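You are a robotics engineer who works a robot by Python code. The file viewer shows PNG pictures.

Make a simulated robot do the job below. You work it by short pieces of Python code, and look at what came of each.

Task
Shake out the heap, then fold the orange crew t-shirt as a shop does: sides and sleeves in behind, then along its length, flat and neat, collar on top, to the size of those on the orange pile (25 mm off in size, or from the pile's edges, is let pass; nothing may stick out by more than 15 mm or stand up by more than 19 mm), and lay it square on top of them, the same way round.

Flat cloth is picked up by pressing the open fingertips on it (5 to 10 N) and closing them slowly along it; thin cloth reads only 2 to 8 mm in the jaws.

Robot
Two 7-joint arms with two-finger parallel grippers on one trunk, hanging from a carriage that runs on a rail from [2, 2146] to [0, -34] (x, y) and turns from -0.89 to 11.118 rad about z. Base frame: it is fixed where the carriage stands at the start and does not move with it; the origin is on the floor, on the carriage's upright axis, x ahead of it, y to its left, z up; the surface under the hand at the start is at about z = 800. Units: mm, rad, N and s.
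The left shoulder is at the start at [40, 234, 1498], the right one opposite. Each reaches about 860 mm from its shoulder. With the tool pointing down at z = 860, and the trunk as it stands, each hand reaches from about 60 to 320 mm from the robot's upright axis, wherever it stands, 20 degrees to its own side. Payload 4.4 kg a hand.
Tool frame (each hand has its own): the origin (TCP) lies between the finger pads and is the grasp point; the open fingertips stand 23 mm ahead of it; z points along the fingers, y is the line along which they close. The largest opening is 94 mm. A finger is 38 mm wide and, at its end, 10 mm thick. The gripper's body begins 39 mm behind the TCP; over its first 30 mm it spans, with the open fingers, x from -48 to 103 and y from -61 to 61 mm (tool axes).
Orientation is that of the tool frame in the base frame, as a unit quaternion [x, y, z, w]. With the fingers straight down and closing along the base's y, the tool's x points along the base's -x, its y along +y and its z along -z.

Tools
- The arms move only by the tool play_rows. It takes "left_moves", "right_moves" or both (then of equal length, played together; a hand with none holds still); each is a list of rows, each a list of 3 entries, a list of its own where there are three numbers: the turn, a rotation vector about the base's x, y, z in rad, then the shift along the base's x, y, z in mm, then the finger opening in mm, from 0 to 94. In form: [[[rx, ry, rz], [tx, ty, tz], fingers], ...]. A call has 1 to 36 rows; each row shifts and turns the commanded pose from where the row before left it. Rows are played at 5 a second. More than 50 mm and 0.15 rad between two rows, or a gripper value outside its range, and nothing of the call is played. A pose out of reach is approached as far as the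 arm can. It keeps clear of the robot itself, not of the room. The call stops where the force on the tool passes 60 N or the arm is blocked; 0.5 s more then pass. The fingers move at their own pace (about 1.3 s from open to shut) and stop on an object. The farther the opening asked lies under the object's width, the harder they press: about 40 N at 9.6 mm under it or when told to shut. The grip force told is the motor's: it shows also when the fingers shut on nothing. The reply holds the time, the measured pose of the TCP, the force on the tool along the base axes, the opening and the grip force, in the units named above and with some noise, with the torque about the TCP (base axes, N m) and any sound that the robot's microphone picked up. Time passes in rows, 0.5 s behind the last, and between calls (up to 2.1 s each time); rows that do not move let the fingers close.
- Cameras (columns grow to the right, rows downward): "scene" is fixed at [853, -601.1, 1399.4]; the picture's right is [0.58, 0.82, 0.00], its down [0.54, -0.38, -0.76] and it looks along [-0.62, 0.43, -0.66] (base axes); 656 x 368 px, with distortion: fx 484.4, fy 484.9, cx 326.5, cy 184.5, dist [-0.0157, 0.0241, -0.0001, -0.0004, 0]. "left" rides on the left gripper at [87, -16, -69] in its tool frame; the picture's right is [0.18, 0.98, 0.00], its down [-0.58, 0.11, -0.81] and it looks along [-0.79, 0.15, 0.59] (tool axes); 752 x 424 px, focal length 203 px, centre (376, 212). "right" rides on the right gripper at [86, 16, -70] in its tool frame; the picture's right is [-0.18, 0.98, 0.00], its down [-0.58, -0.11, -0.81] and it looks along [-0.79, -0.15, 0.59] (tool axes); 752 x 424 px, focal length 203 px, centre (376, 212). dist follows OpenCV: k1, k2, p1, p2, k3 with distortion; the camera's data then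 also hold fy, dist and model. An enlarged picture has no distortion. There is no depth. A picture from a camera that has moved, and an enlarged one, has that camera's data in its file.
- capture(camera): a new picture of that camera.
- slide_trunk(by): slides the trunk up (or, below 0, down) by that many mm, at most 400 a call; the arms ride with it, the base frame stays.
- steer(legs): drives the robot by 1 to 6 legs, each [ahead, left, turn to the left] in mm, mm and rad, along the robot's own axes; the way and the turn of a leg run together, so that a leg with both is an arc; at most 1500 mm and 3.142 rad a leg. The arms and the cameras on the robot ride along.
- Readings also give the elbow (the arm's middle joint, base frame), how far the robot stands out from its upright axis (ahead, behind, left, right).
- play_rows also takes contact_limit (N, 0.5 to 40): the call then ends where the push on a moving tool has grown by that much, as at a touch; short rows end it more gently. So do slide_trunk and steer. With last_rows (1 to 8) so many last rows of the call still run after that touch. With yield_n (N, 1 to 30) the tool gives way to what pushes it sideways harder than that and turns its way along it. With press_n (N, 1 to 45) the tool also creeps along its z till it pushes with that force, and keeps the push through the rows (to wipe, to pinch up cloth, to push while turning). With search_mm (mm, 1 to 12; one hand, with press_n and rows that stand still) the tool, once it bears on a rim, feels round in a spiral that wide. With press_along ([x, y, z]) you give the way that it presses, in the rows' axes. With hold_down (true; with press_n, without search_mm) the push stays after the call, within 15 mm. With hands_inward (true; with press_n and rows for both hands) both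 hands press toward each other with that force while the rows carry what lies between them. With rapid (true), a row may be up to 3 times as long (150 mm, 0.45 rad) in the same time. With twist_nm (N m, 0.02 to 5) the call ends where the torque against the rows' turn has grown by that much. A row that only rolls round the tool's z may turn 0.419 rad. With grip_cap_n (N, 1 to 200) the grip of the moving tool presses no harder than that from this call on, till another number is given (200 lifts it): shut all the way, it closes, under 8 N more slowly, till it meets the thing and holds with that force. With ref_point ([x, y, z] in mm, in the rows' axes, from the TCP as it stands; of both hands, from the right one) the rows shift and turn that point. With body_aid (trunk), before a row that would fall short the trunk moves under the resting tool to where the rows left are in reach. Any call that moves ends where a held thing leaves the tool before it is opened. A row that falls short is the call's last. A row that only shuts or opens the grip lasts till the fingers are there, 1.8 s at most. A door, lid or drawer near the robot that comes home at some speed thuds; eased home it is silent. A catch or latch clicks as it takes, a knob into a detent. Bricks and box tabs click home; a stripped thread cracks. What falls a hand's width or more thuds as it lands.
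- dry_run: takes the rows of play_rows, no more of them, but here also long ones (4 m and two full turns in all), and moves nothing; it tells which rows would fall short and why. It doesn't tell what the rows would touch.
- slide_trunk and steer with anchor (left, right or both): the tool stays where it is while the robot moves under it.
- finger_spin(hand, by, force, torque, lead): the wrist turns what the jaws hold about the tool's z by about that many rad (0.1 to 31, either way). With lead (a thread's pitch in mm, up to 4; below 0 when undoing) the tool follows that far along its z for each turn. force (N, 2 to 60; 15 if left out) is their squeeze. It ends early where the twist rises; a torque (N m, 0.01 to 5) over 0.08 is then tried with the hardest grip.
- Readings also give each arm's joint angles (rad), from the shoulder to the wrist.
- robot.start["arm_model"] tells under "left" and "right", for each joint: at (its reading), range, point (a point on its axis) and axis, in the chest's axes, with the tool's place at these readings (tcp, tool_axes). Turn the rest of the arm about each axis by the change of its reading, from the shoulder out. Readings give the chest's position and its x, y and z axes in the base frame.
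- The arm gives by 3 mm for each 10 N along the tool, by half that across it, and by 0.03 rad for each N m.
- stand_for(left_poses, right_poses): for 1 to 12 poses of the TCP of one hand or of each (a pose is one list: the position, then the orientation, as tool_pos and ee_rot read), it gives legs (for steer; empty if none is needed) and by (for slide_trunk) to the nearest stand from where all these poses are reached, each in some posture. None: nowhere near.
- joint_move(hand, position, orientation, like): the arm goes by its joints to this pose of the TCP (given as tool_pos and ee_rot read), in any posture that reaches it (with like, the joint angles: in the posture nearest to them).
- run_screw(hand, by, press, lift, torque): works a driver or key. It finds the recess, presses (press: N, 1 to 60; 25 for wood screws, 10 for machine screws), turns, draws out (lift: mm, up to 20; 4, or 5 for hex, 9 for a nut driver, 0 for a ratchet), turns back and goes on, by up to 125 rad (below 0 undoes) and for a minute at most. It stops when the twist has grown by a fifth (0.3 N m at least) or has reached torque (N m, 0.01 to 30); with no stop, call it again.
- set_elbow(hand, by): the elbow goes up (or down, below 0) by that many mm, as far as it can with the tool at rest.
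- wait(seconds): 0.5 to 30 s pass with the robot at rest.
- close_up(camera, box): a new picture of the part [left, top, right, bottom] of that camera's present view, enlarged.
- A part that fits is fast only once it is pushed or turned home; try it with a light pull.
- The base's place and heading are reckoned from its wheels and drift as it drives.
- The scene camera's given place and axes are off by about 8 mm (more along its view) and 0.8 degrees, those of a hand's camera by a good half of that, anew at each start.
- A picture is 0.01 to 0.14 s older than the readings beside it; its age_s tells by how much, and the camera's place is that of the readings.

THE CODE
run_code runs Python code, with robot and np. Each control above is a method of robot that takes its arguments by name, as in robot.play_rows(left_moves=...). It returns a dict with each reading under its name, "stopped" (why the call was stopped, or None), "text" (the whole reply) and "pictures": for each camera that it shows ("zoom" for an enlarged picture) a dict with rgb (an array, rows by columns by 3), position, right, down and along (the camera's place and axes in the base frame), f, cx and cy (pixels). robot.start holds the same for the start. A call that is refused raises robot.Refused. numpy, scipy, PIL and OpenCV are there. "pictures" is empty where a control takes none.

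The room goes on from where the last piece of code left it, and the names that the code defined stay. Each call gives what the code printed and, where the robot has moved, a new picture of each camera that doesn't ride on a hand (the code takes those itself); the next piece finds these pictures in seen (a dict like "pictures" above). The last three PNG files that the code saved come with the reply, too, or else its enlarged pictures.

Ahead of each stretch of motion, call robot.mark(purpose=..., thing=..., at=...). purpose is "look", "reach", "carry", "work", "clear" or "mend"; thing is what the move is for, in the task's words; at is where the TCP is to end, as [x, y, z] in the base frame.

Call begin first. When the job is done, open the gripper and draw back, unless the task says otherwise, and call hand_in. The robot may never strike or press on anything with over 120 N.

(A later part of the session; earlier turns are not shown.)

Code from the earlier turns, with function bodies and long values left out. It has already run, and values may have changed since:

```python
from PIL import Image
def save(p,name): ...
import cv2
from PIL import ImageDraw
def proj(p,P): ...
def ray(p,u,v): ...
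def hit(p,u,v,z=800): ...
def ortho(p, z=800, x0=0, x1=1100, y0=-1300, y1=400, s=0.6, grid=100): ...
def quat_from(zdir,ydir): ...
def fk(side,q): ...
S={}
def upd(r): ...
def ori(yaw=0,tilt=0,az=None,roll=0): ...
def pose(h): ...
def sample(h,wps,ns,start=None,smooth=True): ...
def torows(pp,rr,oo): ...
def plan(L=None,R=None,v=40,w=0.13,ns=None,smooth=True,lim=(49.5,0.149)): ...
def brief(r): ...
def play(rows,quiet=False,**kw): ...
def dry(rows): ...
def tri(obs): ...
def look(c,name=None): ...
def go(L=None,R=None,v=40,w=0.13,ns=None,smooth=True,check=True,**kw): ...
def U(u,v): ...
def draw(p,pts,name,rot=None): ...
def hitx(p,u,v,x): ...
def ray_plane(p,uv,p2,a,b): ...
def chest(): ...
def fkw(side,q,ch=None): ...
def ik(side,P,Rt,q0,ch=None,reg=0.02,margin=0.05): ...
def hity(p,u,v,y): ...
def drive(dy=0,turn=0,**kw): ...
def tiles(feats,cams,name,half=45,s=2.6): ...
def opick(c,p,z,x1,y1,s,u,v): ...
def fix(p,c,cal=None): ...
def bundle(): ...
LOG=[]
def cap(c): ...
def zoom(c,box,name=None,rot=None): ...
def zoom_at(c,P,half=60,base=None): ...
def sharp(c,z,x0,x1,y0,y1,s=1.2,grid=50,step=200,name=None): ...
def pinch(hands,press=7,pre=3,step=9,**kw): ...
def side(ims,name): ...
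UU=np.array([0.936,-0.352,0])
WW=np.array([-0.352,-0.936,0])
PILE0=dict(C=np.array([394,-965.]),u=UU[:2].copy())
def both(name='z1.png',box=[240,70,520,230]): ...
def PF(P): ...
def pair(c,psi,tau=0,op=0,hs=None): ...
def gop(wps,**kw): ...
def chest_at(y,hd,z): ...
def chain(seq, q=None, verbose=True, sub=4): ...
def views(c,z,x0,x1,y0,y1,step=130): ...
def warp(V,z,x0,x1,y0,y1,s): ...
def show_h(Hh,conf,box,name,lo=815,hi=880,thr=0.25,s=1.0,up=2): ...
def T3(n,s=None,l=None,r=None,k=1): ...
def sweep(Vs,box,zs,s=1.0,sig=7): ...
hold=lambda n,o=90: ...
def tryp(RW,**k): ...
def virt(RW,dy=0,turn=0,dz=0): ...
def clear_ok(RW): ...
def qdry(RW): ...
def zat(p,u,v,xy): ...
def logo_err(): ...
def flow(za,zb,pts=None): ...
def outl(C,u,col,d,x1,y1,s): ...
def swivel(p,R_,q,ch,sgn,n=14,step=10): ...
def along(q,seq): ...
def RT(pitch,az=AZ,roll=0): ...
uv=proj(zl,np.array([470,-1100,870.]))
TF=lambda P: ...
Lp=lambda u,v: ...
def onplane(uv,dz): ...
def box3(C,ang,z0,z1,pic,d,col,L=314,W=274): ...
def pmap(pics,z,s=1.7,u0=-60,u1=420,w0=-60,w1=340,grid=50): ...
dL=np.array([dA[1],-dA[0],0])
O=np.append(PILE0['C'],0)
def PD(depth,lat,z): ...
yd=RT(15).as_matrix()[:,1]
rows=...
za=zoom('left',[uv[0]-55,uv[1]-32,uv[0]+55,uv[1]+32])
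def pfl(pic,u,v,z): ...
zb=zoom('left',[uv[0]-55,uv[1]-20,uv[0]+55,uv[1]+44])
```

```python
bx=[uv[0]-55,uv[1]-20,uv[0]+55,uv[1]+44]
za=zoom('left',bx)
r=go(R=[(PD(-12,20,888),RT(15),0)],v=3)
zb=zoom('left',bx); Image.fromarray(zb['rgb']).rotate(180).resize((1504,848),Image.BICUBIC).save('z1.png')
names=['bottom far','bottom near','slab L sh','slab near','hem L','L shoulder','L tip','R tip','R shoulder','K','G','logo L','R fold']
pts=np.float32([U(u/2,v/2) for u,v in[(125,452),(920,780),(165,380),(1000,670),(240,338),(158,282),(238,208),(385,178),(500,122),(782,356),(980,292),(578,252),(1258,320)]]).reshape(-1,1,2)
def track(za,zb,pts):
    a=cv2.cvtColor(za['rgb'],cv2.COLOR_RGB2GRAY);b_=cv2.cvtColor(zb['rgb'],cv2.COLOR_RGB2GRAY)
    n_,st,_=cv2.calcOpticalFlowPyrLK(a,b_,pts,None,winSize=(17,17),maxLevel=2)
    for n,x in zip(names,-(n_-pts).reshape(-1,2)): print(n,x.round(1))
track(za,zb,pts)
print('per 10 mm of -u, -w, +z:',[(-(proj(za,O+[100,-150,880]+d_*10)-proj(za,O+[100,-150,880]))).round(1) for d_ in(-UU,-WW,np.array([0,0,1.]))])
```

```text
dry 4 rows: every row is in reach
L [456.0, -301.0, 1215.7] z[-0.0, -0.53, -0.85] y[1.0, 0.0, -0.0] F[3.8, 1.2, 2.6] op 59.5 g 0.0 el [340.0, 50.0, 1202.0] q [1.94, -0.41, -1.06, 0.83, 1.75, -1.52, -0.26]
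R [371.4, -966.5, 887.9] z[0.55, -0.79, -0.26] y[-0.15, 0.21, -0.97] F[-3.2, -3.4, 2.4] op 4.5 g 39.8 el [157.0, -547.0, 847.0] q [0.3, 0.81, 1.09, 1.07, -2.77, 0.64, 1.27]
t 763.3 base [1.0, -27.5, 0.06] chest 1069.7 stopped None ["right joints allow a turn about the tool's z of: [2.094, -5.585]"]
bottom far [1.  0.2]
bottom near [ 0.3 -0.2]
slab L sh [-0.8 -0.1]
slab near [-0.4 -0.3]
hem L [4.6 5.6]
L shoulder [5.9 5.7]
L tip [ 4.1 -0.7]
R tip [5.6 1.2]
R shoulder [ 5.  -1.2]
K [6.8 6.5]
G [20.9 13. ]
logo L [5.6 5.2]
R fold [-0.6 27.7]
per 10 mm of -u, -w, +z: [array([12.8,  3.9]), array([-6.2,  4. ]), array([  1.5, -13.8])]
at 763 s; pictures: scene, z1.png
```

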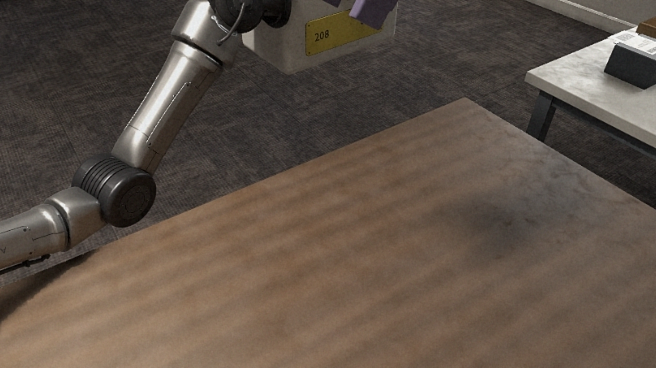

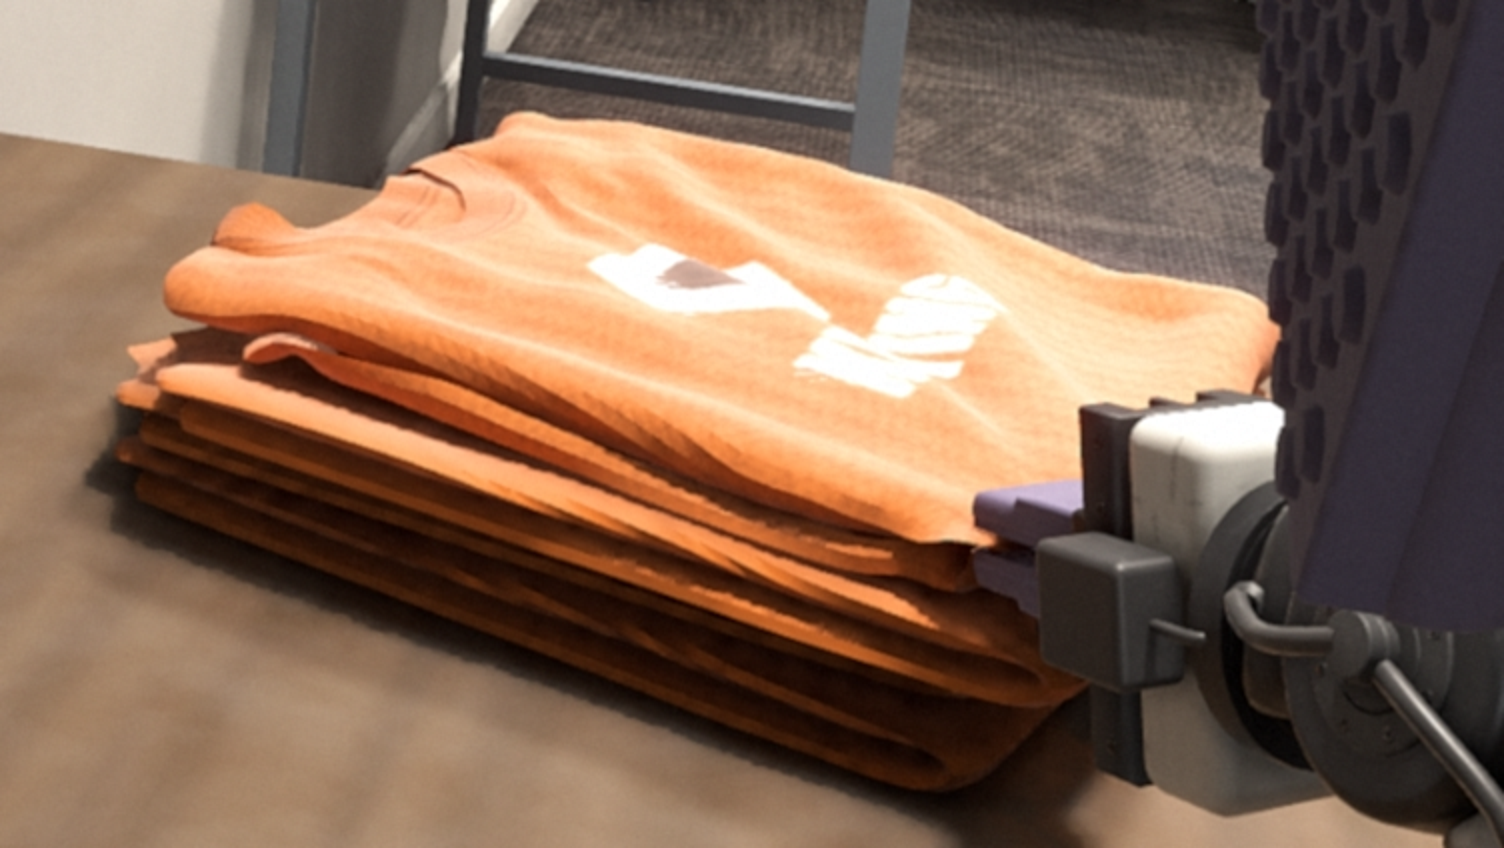

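```python
r=go(R=[(PD(-21,18,887),RT(15),0),(PD(-20,18,881),RT(15),0)],v=[3,3],smooth=False)
robot.mark(purpose='clear',thing='orange crew t-shirt',at=[320,-900,1060])
yd=RT(15).as_matrix()[:,1]
r=play({'right':[[[0,0,0],(-yd*3).tolist(),14.],[[0,0,0],(-yd*3).tolist(),24.],[[0,0,0],[0,0,0],24.]]})
R=[(PD(-52,18,890),RT(15),26),(np.array([328,-905,965.]),RT(15,roll=-35),70),(np.array([322,-900,1065.]),RT(18,roll=-90),94)]
r=go(R=R,v=[8,28,32])
zr0=cap('right'); zr=zoom('right',[260,15,540,235],'z2.png')
side([pmap([zr0,zr],855),pmap([zr0,zr],876)],'z1.png')
zl=zoom('left',bx,'z3.png')
```

```text
dry 7 rows: every row is in reach
L [456.0, -301.1, 1215.7] z[-0.0, -0.53, -0.85] y[1.0, 0.0, -0.0] F[3.2, 1.2, 2.7] op 59.5 g 0.1 el [340.0, 51.0, 1202.0] q [1.93, -0.41, -1.06, 0.83, 1.75, -1.52, -0.26]
R [367.7, -959.0, 881.2] z[0.55, -0.79, -0.26] y[-0.15, 0.21, -0.97] F[-2.8, -1.6, 1.6] op 4.5 g 40.1 el [151.0, -542.0, 838.0] q [0.26, 0.79, 1.09, 1.12, -2.77, 0.65, 1.29]
t 765.0 base [1.0, -27.5, 0.06] chest 1070.0 stopped None ["right joints allow a turn about the tool's z of: [2.094, -5.411]"]
L [456.0, -301.0, 1215.7] z[-0.0, -0.53, -0.85] y[1.0, 0.0, -0.0] F[3.1, 1.2, 2.7] op 59.5 g 0.0 el [340.0, 51.0, 1202.0] q [1.93, -0.41, -1.06, 0.83, 1.75, -1.52, -0.26]
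R [368.6, -959.7, 886.8] z[0.55, -0.79, -0.26] y[-0.14, 0.21, -0.97] F[-2.5, -1.4, 0.0] op 23.4 g 0.0 el [152.0, -543.0, 840.0] q [0.27, 0.79, 1.09, 1.12, -2.76, 0.65, 1.3]
t 765.7 base [1.0, -27.5, 0.06] chest 1070.0 stopped None ["right joints allow a turn about the tool's z of: [2.094, -5.411]"]
dry 18 rows: every row is in reach
L [456.0, -301.3, 1215.7] z[-0.0, -0.53, -0.85] y[1.0, 0.0, -0.0] F[2.7, 1.6, 1.6] op 59.5 g 0.1 el [340.0, 51.0, 1202.0] q [1.93, -0.41, -1.06, 0.83, 1.75, -1.52, -0.26]
R [322.1, -900.2, 1065.5] z[0.54, -0.79, -0.31] y[-0.82, -0.57, 0.01] F[-2.6, -1.0, 1.2] op 93.4 g 0.1 el [14.0, -611.0, 936.0] q [-0.51, 1.09, 1.27, 1.56, -2.6, 1.03, 0.4]
t 769.7 base [1.0, -27.5, 0.06] chest 1070.0 stopped None ["right joints allow a turn about the tool's z of: [3.142, -3.665]"]
at 770 s; pictures: scene, z2.png, z1.png, z3.png
```

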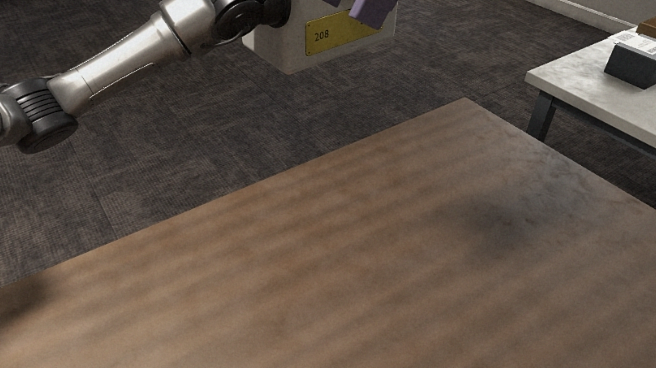

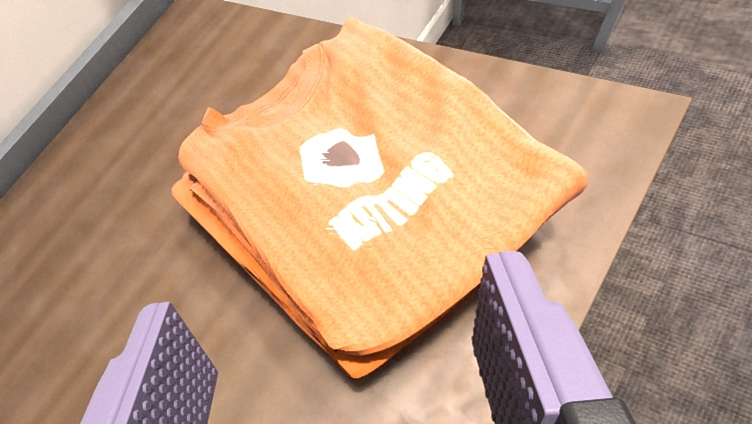

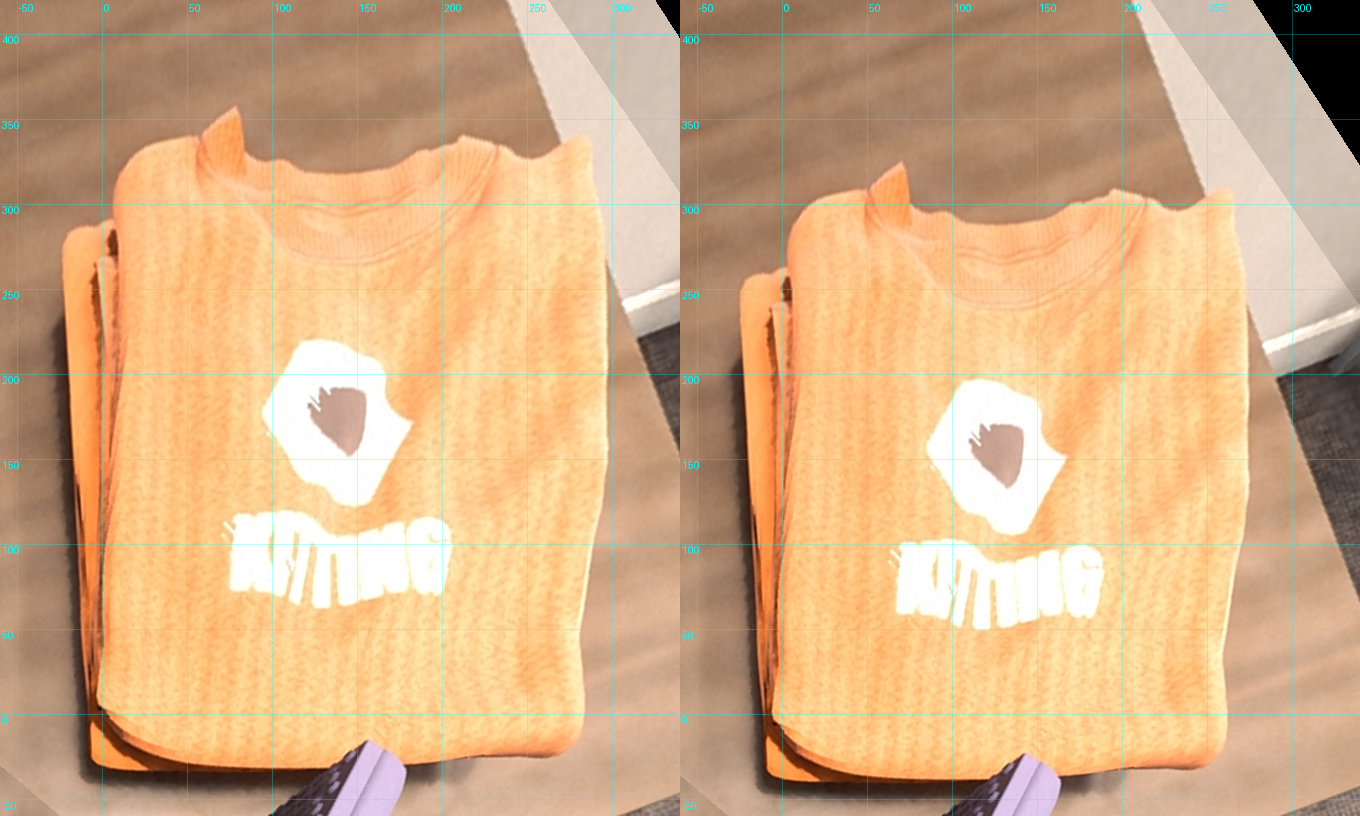

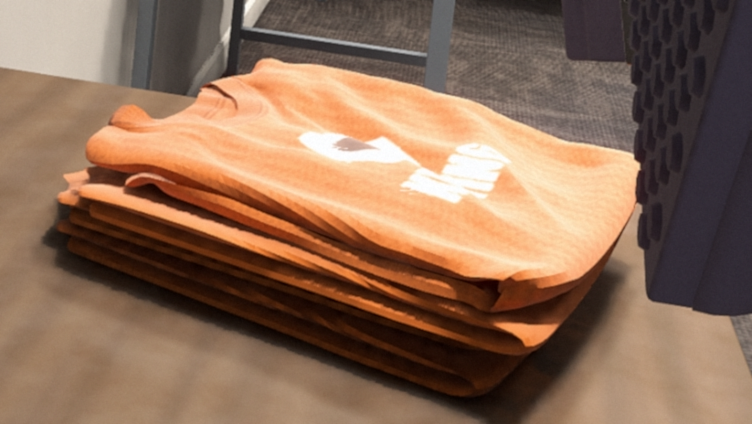

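```python
boxp=(270,760,-1380,-930)
VA=views('right',880,*boxp,step=165); zA=zoom('right',[285,20,420,150],'z1.png'); zA2=zoom('right',[330,10,530,180],'z2.png'); zAn=zoom('right',[300,100,470,230]); cA=cap('right')
robot.mark(purpose='reach',thing='top shirt of the orange pile (tray), push it home',at=[365,-945,866])
r=go(R=[(np.array([322,-900,1060.])-55*dL,None,94)],v=25)
VB=views('right',880,*boxp,step=165); cB=cap('right')
Hh,conf,C=sweep([VA,VB],boxp,np.arange(790,920,1.5),sig=7)
show_h(Hh,conf,boxp,'z3.png',lo=835,hi=915,thr=0.3)
```

```text
dry 3 rows: every row is in reach
L [455.9, -301.0, 1215.7] z[-0.0, -0.53, -0.85] y[1.0, 0.0, -0.0] F[3.1, 2.4, 2.5] op 59.5 g 0.0 el [340.0, 50.1, 1202.0] q [1.93, -0.41, -1.06, 0.83, 1.75, -1.52, -0.26]
R [366.5, -868.2, 1060.0] z[0.54, -0.79, -0.31] y[-0.82, -0.57, 0.0] F[-1.8, -3.1, 0.8] op 93.4 g 0.0 el [28.0, -615.0, 942.0] q [-0.47, 1.12, 1.13, 1.62, -2.69, 1.06, 0.57]
t 770.7 base [1.0, -27.5, 0.06] chest 1070.0 stopped None ["right joints allow a turn about the tool's z of: [2.793, -3.84]"]
at 771 s; pictures: scene, z1.png, z2.png, z3.png
```

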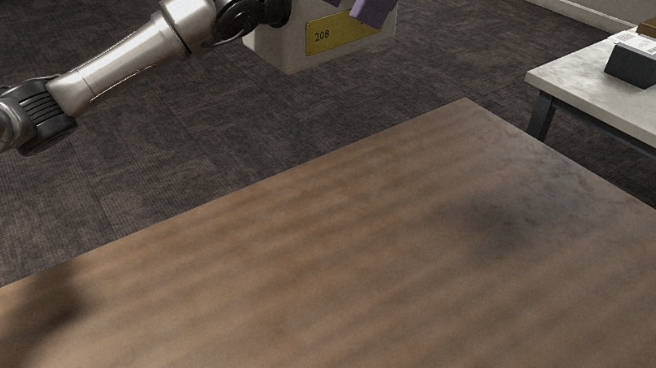

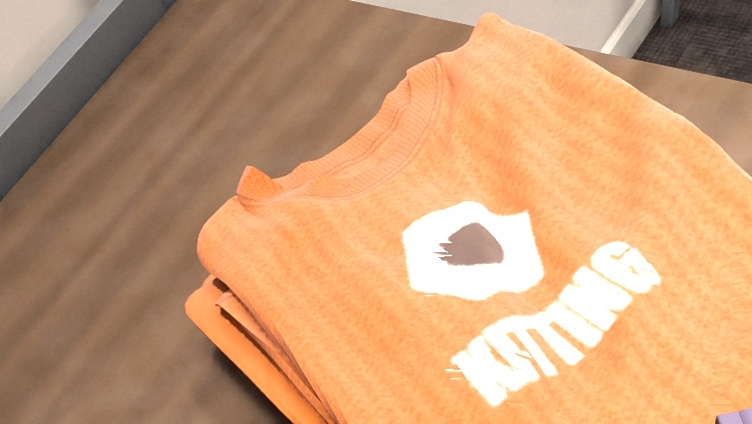

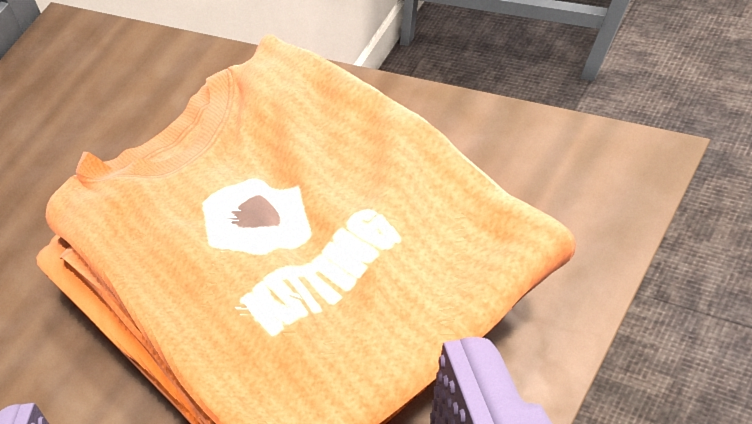

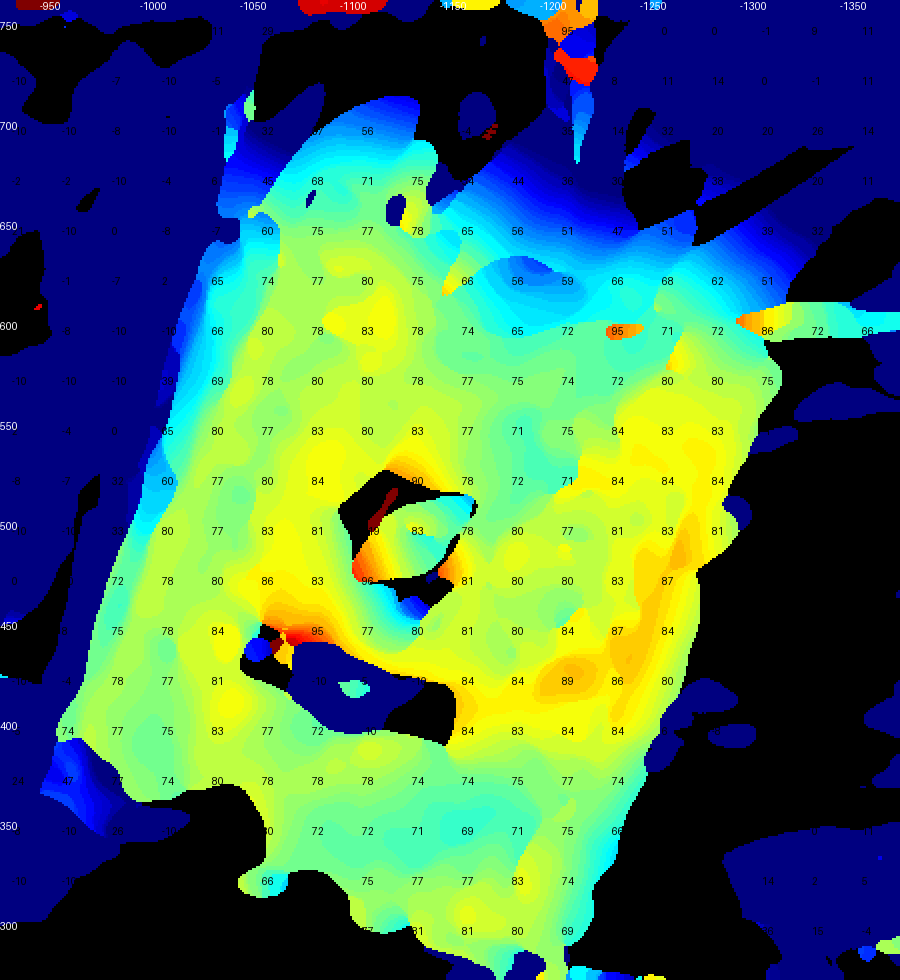

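```python
pr=look('right','r.png')
pz=zoom('left',bx,'lz.png')
im1=pmap([pr],858); im2=pmap([pr],878)
side([im1,im2],'pm.png')
brief(S)
```

```text
Traceback (most recent call last):
  File "code227", line 5, in <module>
    brief(S)
    ~~~~~^^^
  File "code10", line 59, in brief
    extra=[l for l in r['text'].split('\n') if not l.startswith(known)]
                      ~^^^^^^^^
KeyError: 'text'
at 771 s; pictures: r.png, lz.png, pm.png
```

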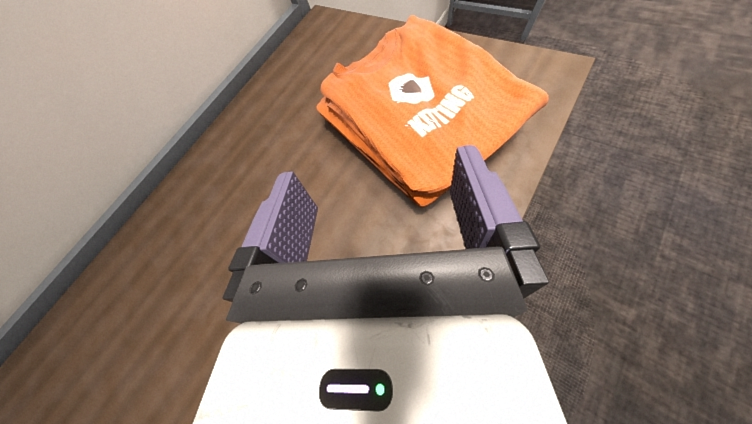

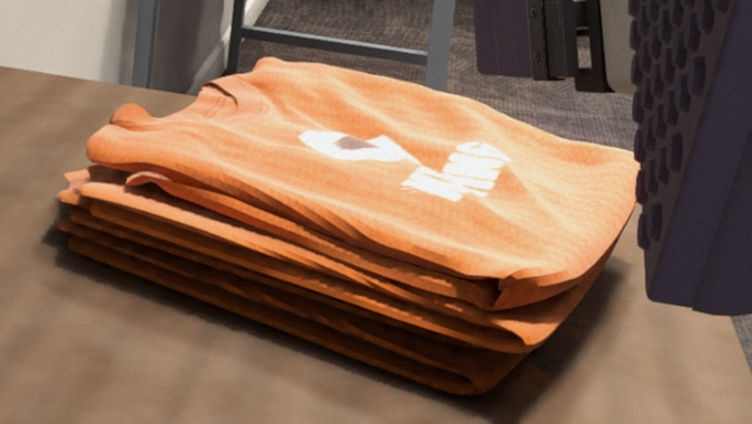

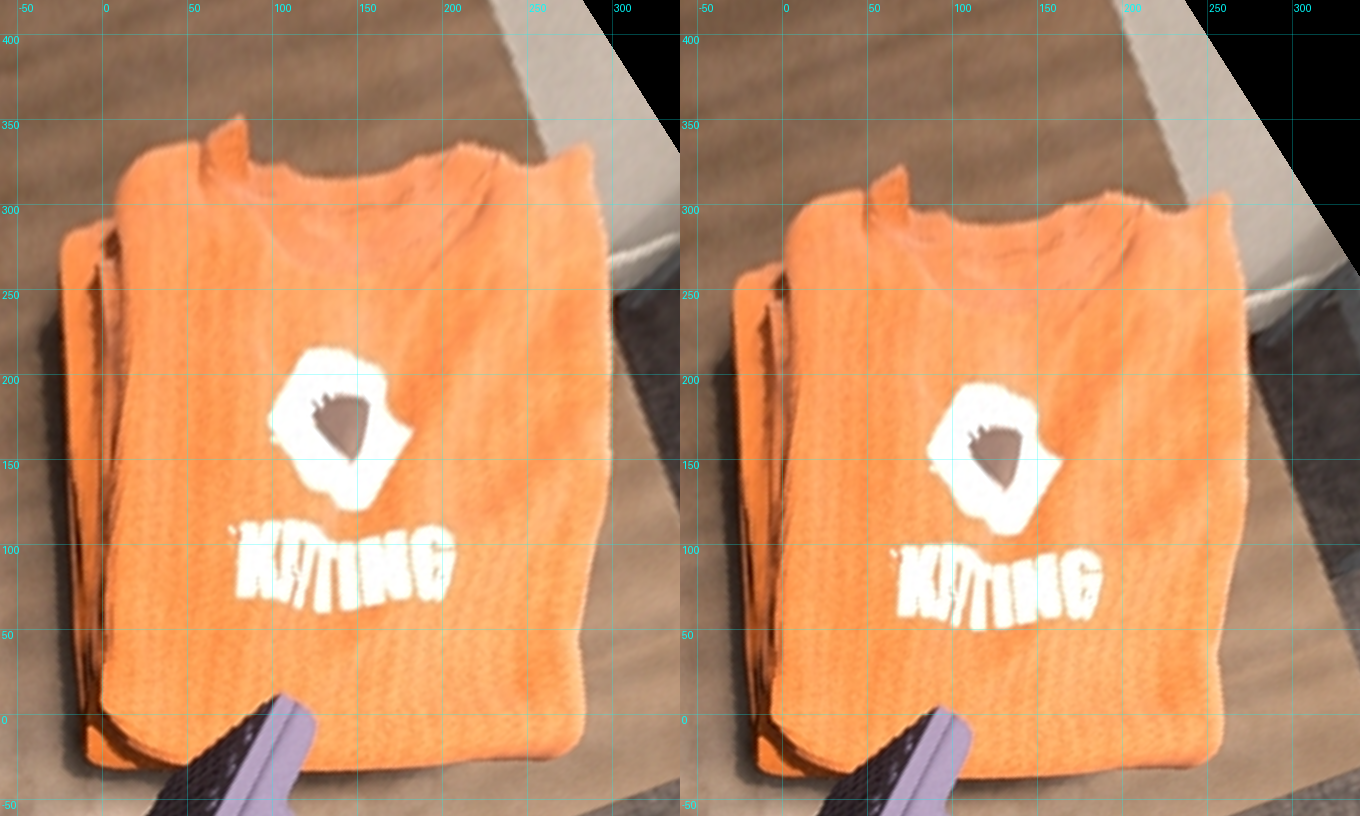

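```python
print(pr['position'],PF(pr['position']))
print({k:S[k] for k in S if 'chest' in k})
am=robot.start['arm_model']['right']; print(am if not isinstance(am,dict) else {k:am[k] for k in am})
print(len(LOG)); 
for p in LOG[-12:]: print(p['cam'],np.round(p['position']),np.round(PF(p['position'])))
```

```text
[ 330.63 -844.32 1164.95] [-101.79  -90.66]
{'chest position': [-0.1, -30.9, 1070.0], 'chest axes': [[0.9979, 0.0649, 0.0], [-0.0649, 0.9979, 0.0001], [0.0, -0.0001, 1.0]]}
{'at': [0.17558, 1.22592, -0.56392, 2.08811, 1.08542, -1.43344, 0.67841], 'range': [[-1.15192, 2.96706], [-0.40143, 2.56563], [-2.56563, 2.56563], [0.03491, 2.51327], [-2.86234, 2.86234], [-2.00713, 2.00713], [-3.00197, 3.00197]], 'point': [[40.0, -161.4, 0.0], [40.0, -234.4, 0.0], [46.6, -340.1, -37.4], [90.9, -581.1, -135.5], [187.0, -539.1, -164.3], [357.5, -401.3, -194.7], [357.5, -401.3, -249.7]], 'axis': [[0.0, -1.0, 0.0], [-0.9846, 0.0, -0.1747], [0.0591, -0.9411, -0.3329], [0.3873, -0.2858, 0.8765], [0.7704, 0.6225, -0.1375], [0.6286, -0.7777, 0.0009], [0.0001, -0.001, -1.0]], 'slides': [False, False, False, False, False, False, False], 'tcp': [357.5, -401.5, -356.7], 'tool_axes': [[-1.0, -0.0013, -0.0001], [-0.0013, 1.0, -0.001], [0.0001, -0.001, -1.0]]}
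171
right [ 271. -947.  876.] [-121.   26.]
left [ 446. -190. 1306.] [-224. -744.]
left [ 446. -190. 1306.] [-224. -744.]
right [ 268. -945.  854.] [-124.   26.]
right [ 285. -876. 1175.] [-133.  -45.]
right [ 285. -876. 1175.] [-133.  -45.]
right [ 287. -876. 1170.] [-132.  -45.]
right [ 287. -876. 1170.] [-132.  -45.]
right [ 287. -876. 1170.] [-132.  -45.]
right [ 331. -844. 1165.] [-102.  -91.]
right [ 331. -844. 1165.] [-102.  -91.]
right [ 331. -844. 1165.] [-102.  -91.]
at 771 s; pictures: none, as the robot has not moved
```

```python
SH=np.array([55,-262,1070.])
def campose(P,R_):
    p0,R0_=pose('right'); q=dict(pr)
    D=R_*R0_.inv()
    q['position']=np.array(P)+D.apply(pr['position']-p0)
    for k in('right','down','along'): q[k]=D.apply(pr[k])
    return q
def PW(u,w,z): return np.r_[PILE0['C']+u*UU[:2]+w*WW[:2],z]
cor=np.array([PW(-35,-10,875),PW(-35,275,875),PW(330,280,875),PW(330,-20,875),PW(150,280,875)])
for pitch,az,roll in [(18,-55.5,-45),(25,-60,-45),(20,-60,-30),(25,-55,-30),(30,-65,-45),(15,-55.5,0),(25,-55.5,0)]:
    R_=RT(pitch,az,roll); zt=R_.as_matrix()[:,2]
    for azw in (-80,-86):
        Wp=SH+685*np.array([np.cos(np.radians(azw)),np.sin(np.radians(azw)),0])+[0,0,30]
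        P=Wp+162*zt; c=campose(P,R_)
        print(pitch,az,roll,azw,np.round(P),'cam',np.round(PF(c['position'])),round(c['position'][2]),np.round(proj(c,cor)).tolist())
```

```text
18 -55.5 -45 -80 [  261. -1064.  1050.] cam [-174.  170.] 1119 [[416.0, 292.0], [516.0, 86.0], [359.0, 87.0], [328.0, 202.0], [408.0, 85.0]]
18 -55.5 -45 -86 [  190. -1072.  1050.] cam [-237.  203.] 1119 [[385.0, 281.0], [455.0, 113.0], [344.0, 101.0], [318.0, 203.0], [381.0, 104.0]]
25 -60 -45 -80 [  247. -1064.  1032.] cam [-182.  174.] 1107 [[403.0, 285.0], [469.0, 72.0], [323.0, 87.0], [308.0, 207.0], [369.0, 81.0]]
25 -60 -45 -86 [  176. -1072.  1032.] cam [-245.  207.] 1107 [[373.0, 278.0], [417.0, 105.0], [310.0, 103.0], [298.0, 210.0], [347.0, 102.0]]
20 -60 -30 -80 [  250. -1068.  1045.] cam [-195.  177.] 1096 [[455.0, 292.0], [502.0, 57.0], [361.0, 107.0], [357.0, 219.0], [400.0, 91.0]]
20 -60 -30 -86 [  179. -1077.  1045.] cam [-258.  210.] 1096 [[423.0, 286.0], [449.0, 104.0], [351.0, 123.0], [350.0, 223.0], [382.0, 116.0]]
25 -55 -30 -80 [  258. -1057.  1032.] cam [-184.  174.] 1088 [[443.0, 270.0], [498.0, 12.0], [342.0, 75.0], [344.0, 199.0], [385.0, 56.0]]
25 -55 -30 -86 [  187. -1066.  1032.] cam [-248.  208.] 1088 [[411.0, 264.0], [439.0, 70.0], [333.0, 95.0], [336.0, 203.0], [366.0, 85.0]]
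30 -65 -45 -80 [  233. -1064.  1019.] cam [-193.  177.] 1098 [[395.0, 284.0], [430.0, 71.0], [295.0, 98.0], [294.0, 219.0], [339.0, 88.0]]
30 -65 -45 -86 [  162. -1072.  1019.] cam [-256.  210.] 1098 [[365.0, 282.0], [386.0, 107.0], [285.0, 115.0], [285.0, 223.0], [320.0, 111.0]]
15 -55.5 0 -80 [  263. -1066.  1058.] cam [-197.  171.] 1060 [[582.0, 271.0], [585.0, -108.0], [415.0, 81.0], [441.0, 201.0], [449.0, 41.0]]
15 -55.5 0 -86 [  191. -1074.  1058.] cam [-260.  204.] 1060 [[532.0, 265.0], [513.0, 20.0], [411.0, 103.0], [434.0, 206.0], [437.0, 80.0]]
25 -55.5 0 -80 [  257. -1058.  1032.] cam [-204.  166.] 1046 [[534.0, 247.0], [475.0, -76.0], [369.0, 90.0], [411.0, 200.0], [392.0, 51.0]]
25 -55.5 0 -86 [  186. -1066.  1032.] cam [-267.  200.] 1046 [[496.0, 249.0], [441.0, 31.0], [369.0, 111.0], [407.0, 206.0], [388.0, 87.0]]
at 771 s; pictures: none, as the robot has not moved
```

```python
PL=np.array([228,-1064,1045.])
print(qdry([(PL,RT(18,-55.5,-45),60)]))
for (u,w) in [(-28,0),(-28,30),(-28,60),(-28,90)]:
  for az in (-55.5,-65):
    R_=RT(14,az,0); zt=R_.as_matrix()[:,2]
    tip0=PW(u-25,w,850); tip1=PW(u+30,w+5,850)
    t,n=qdry([(PL,RT(18,-55.5,-45),60),(tip0-23*zt+[0,0,60],R_,0),(tip0-23*zt,R_,0),(tip1-23*zt,R_,0)])
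    print(u,w,az,np.round(tip1-23*zt),round(np.linalg.norm(tip1-185*zt-SH)),t[:200],n)
```

```text
('every row is in reach', 7)
-28 0 -55.5 [ 381. -952.  856.] 633 every row is in reach 21
-28 0 -65 [ 385. -950.  856.] 631 right hand would fall short: row 16, 17, 18, 19, 21 (row 16: joint 5 at its end (1 is at the shoulder); short by 21.0 mm and 0.07 rad; another posture of the arm reaches the last pose; with body_aid t 21
-28 30 -55.5 [ 371. -980.  856.] 655 every row is in reach 21
-28 30 -65 [ 374. -978.  856.] 651 right hand would fall short: row 16, 17, 18, 19, 21 (row 16: joint 5 at its end (1 is at the shoulder); short by 7.0 mm and 0.017 rad; another posture of the arm reaches the last pose; with body_aid t 21
-28 60 -55.5 [  360. -1008.   856.] 677 every row is in reach 20
-28 60 -65 [  364. -1006.   856.] 672 right hand would fall short: row 16, 17, 18, 20 (row 16: joint 5 at its end (1 is at the shoulder); short by 15.0 mm and 0.07 rad; another posture of the arm reaches the last pose; with body_aid the r 20
-28 90 -55.5 [  350. -1036.   856.] 699 every row is in reach 20
-28 90 -65 [  353. -1034.   856.] 694 every row is in reach 20
at 771 s; pictures: scene
```

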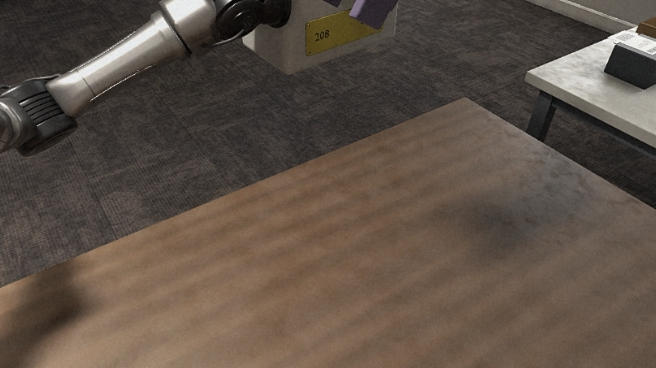

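```python
robot.mark(purpose='reach',thing='top shirt of the orange pile, at its fold end',at=PL.tolist())
r=go(R=[(PL,RT(18,-55.5,-45),70)],v=35)
pf=look('right','r.png')
side([pmap([pf],858),pmap([pf],876)],'pm.png')
print(PF(pf['position']),pf['position'])
```

```text
dry 7 rows: every row is in reach
L [456.0, -301.3, 1215.7] z[-0.0, -0.53, -0.85] y[1.0, 0.0, -0.0] F[3.0, 1.1, 1.2] op 59.5 g 0.0 el [340.0, 51.0, 1202.0] q [1.93, -0.41, -1.06, 0.83, 1.75, -1.52, -0.26]
R [228.4, -1064.9, 1045.8] z[0.54, -0.79, -0.31] y[-0.7, -0.22, -0.68] F[-1.6, -0.8, 1.0] op 69.6 g 0.1 el [68.0, -632.0, 1004.0] q [-0.24, 1.31, 1.4, 0.68, -2.25, 0.75, 0.34]
t 772.6 base [1.0, -27.5, 0.06] chest 1069.8 stopped None ["right joints allow a turn about the tool's z of: [2.967, -3.491]"]
[-203.98  182.33] [  138.9  -1063.87  1114.61]
at 773 s; pictures: scene, r.png, pm.png
```

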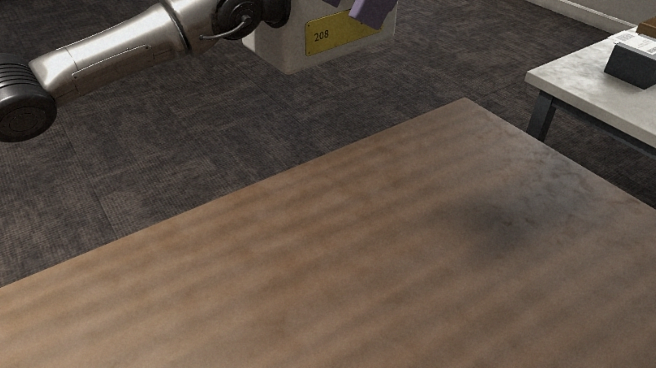

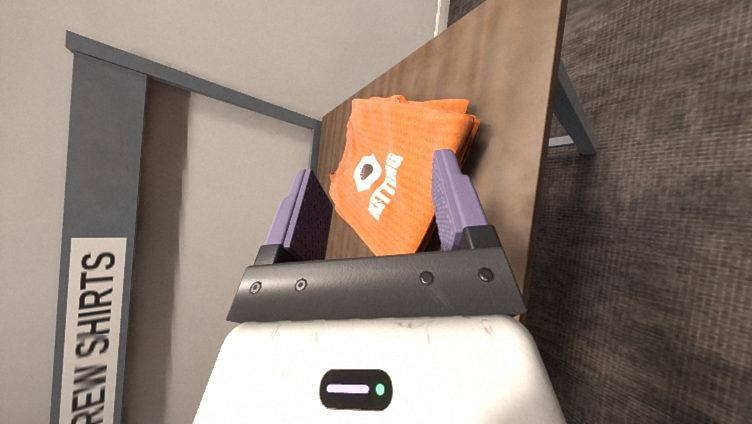

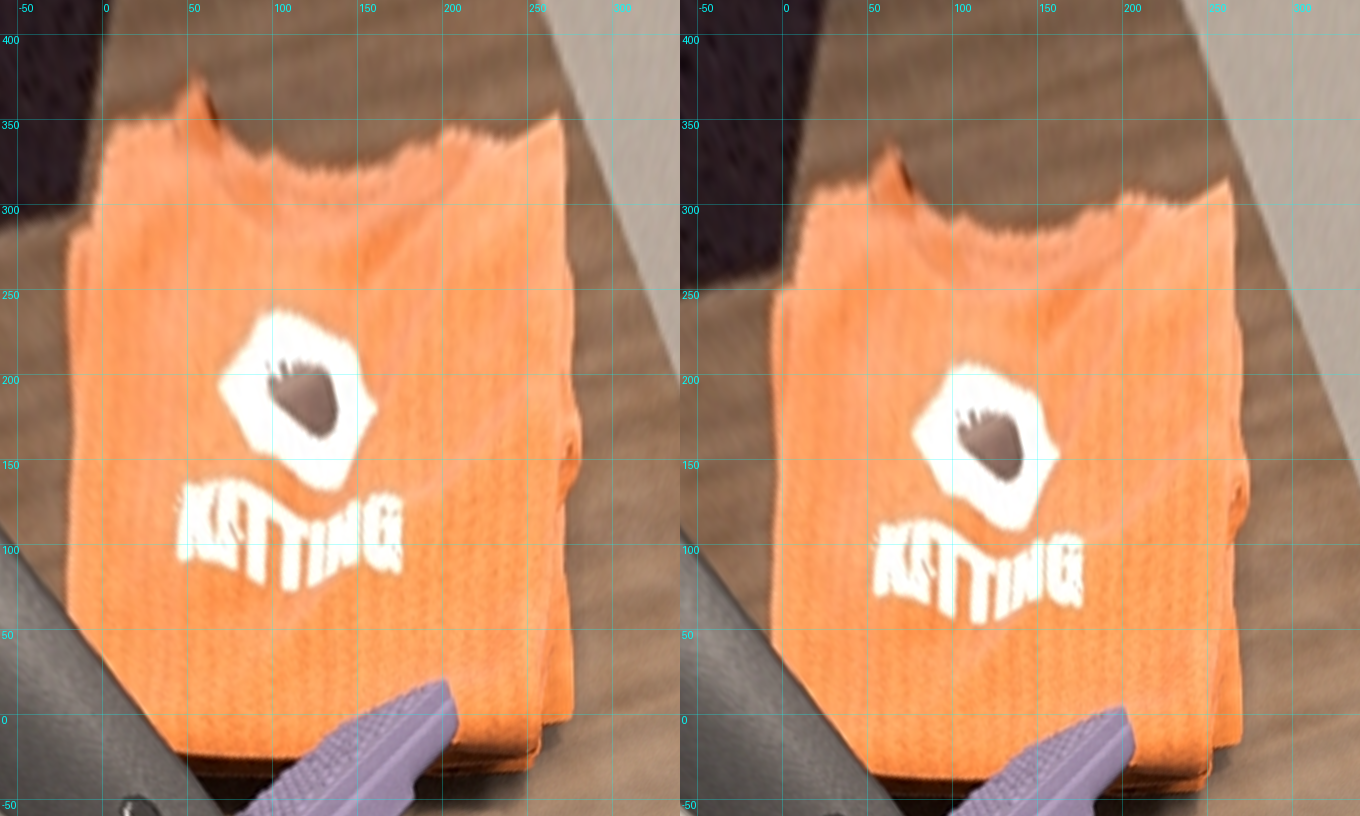

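```python
z1=zoom('right',[400,70,520,150],None); Image.fromarray(z1['rgb']).rotate(-75,expand=True,resample=Image.BICUBIC).save('z1.png')
z2=zoom('right',[320,70,500,190],None)
z3=zoom('right',[310,150,490,270],None)
side([pmap([z3,z2],858),pmap([z3,z2],874)],'pm.png')
```

```text
at 773 s; pictures: z1.png, pm.png
```

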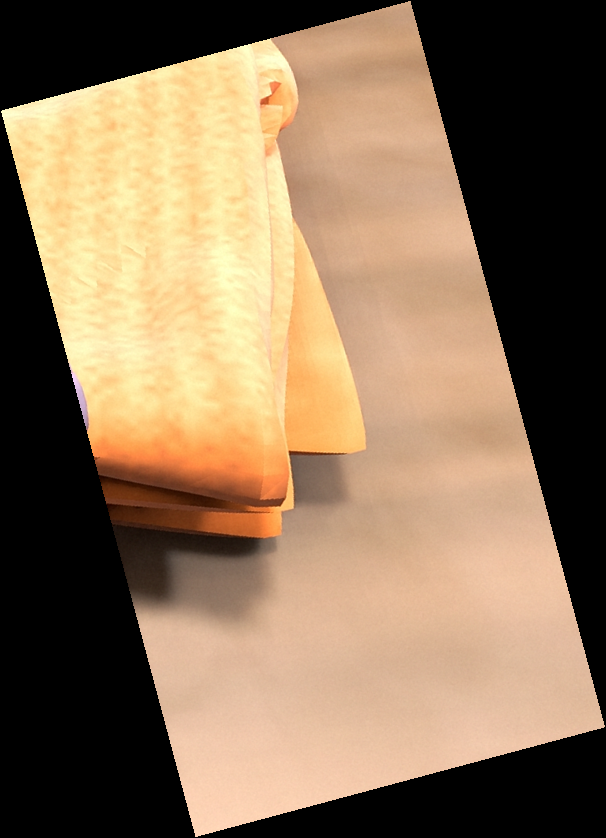

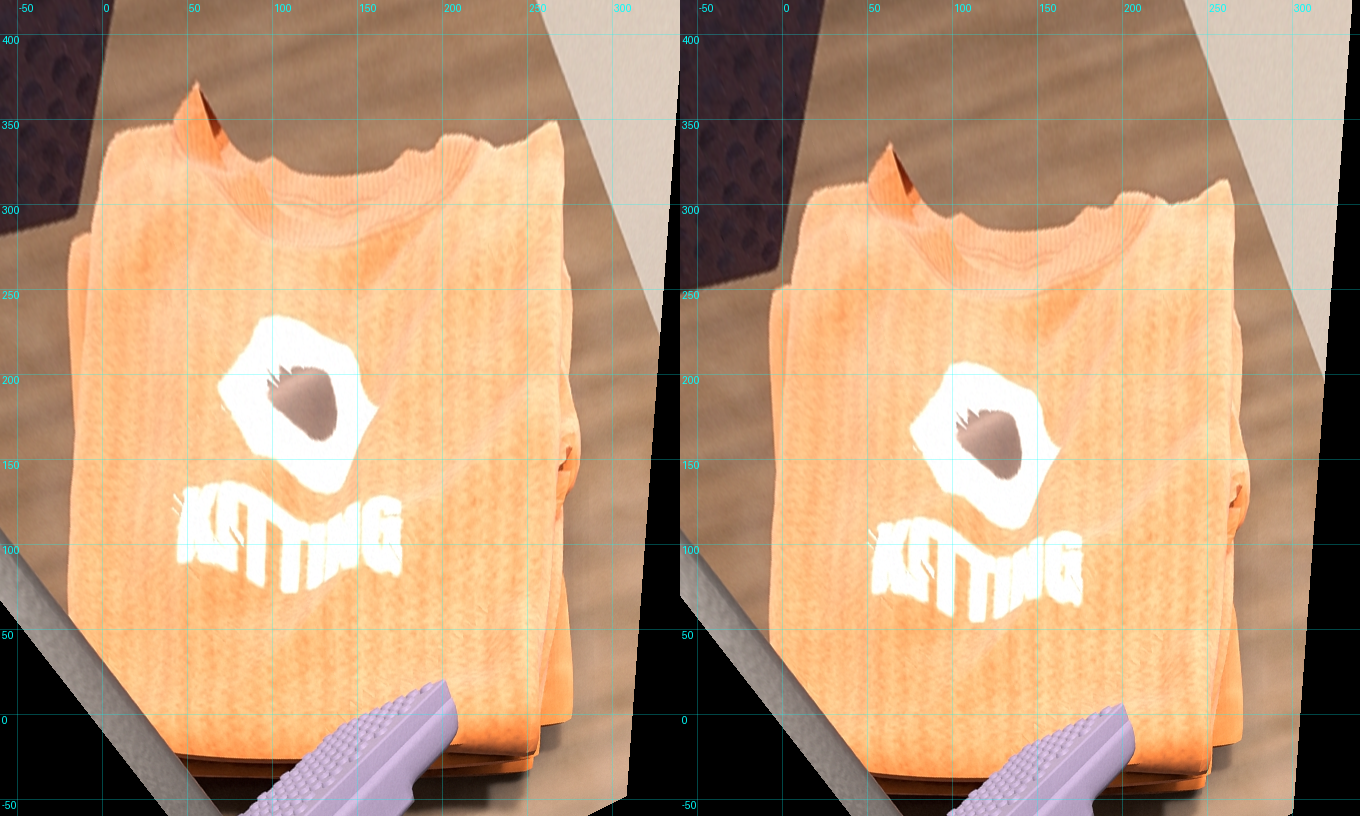

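```python
def sheet(idx,name,cols=8,w=188):
    h=int(w*424/752); rows=int(np.ceil(len(idx)/cols)); im=Image.new('RGB',(cols*w,rows*h)); d=ImageDraw.Draw(im)
    for k,i in enumerate(idx):
        im.paste(Image.fromarray(LOG[i]['rgb']).resize((w,h)),((k%cols)*w,(k//cols)*h)); d.text(((k%cols)*w+2,(k//cols)*h+2),str(i)+LOG[i]['cam'][0],fill=(0,255,0))
    im.save(name)
sheet(range(0,64),'s1.png'); sheet(range(64,128),'s2.png'); sheet(range(128,len(LOG)),'s3.png')
```

```text
at 773 s; pictures: s1.png, s2.png, s3.png
```

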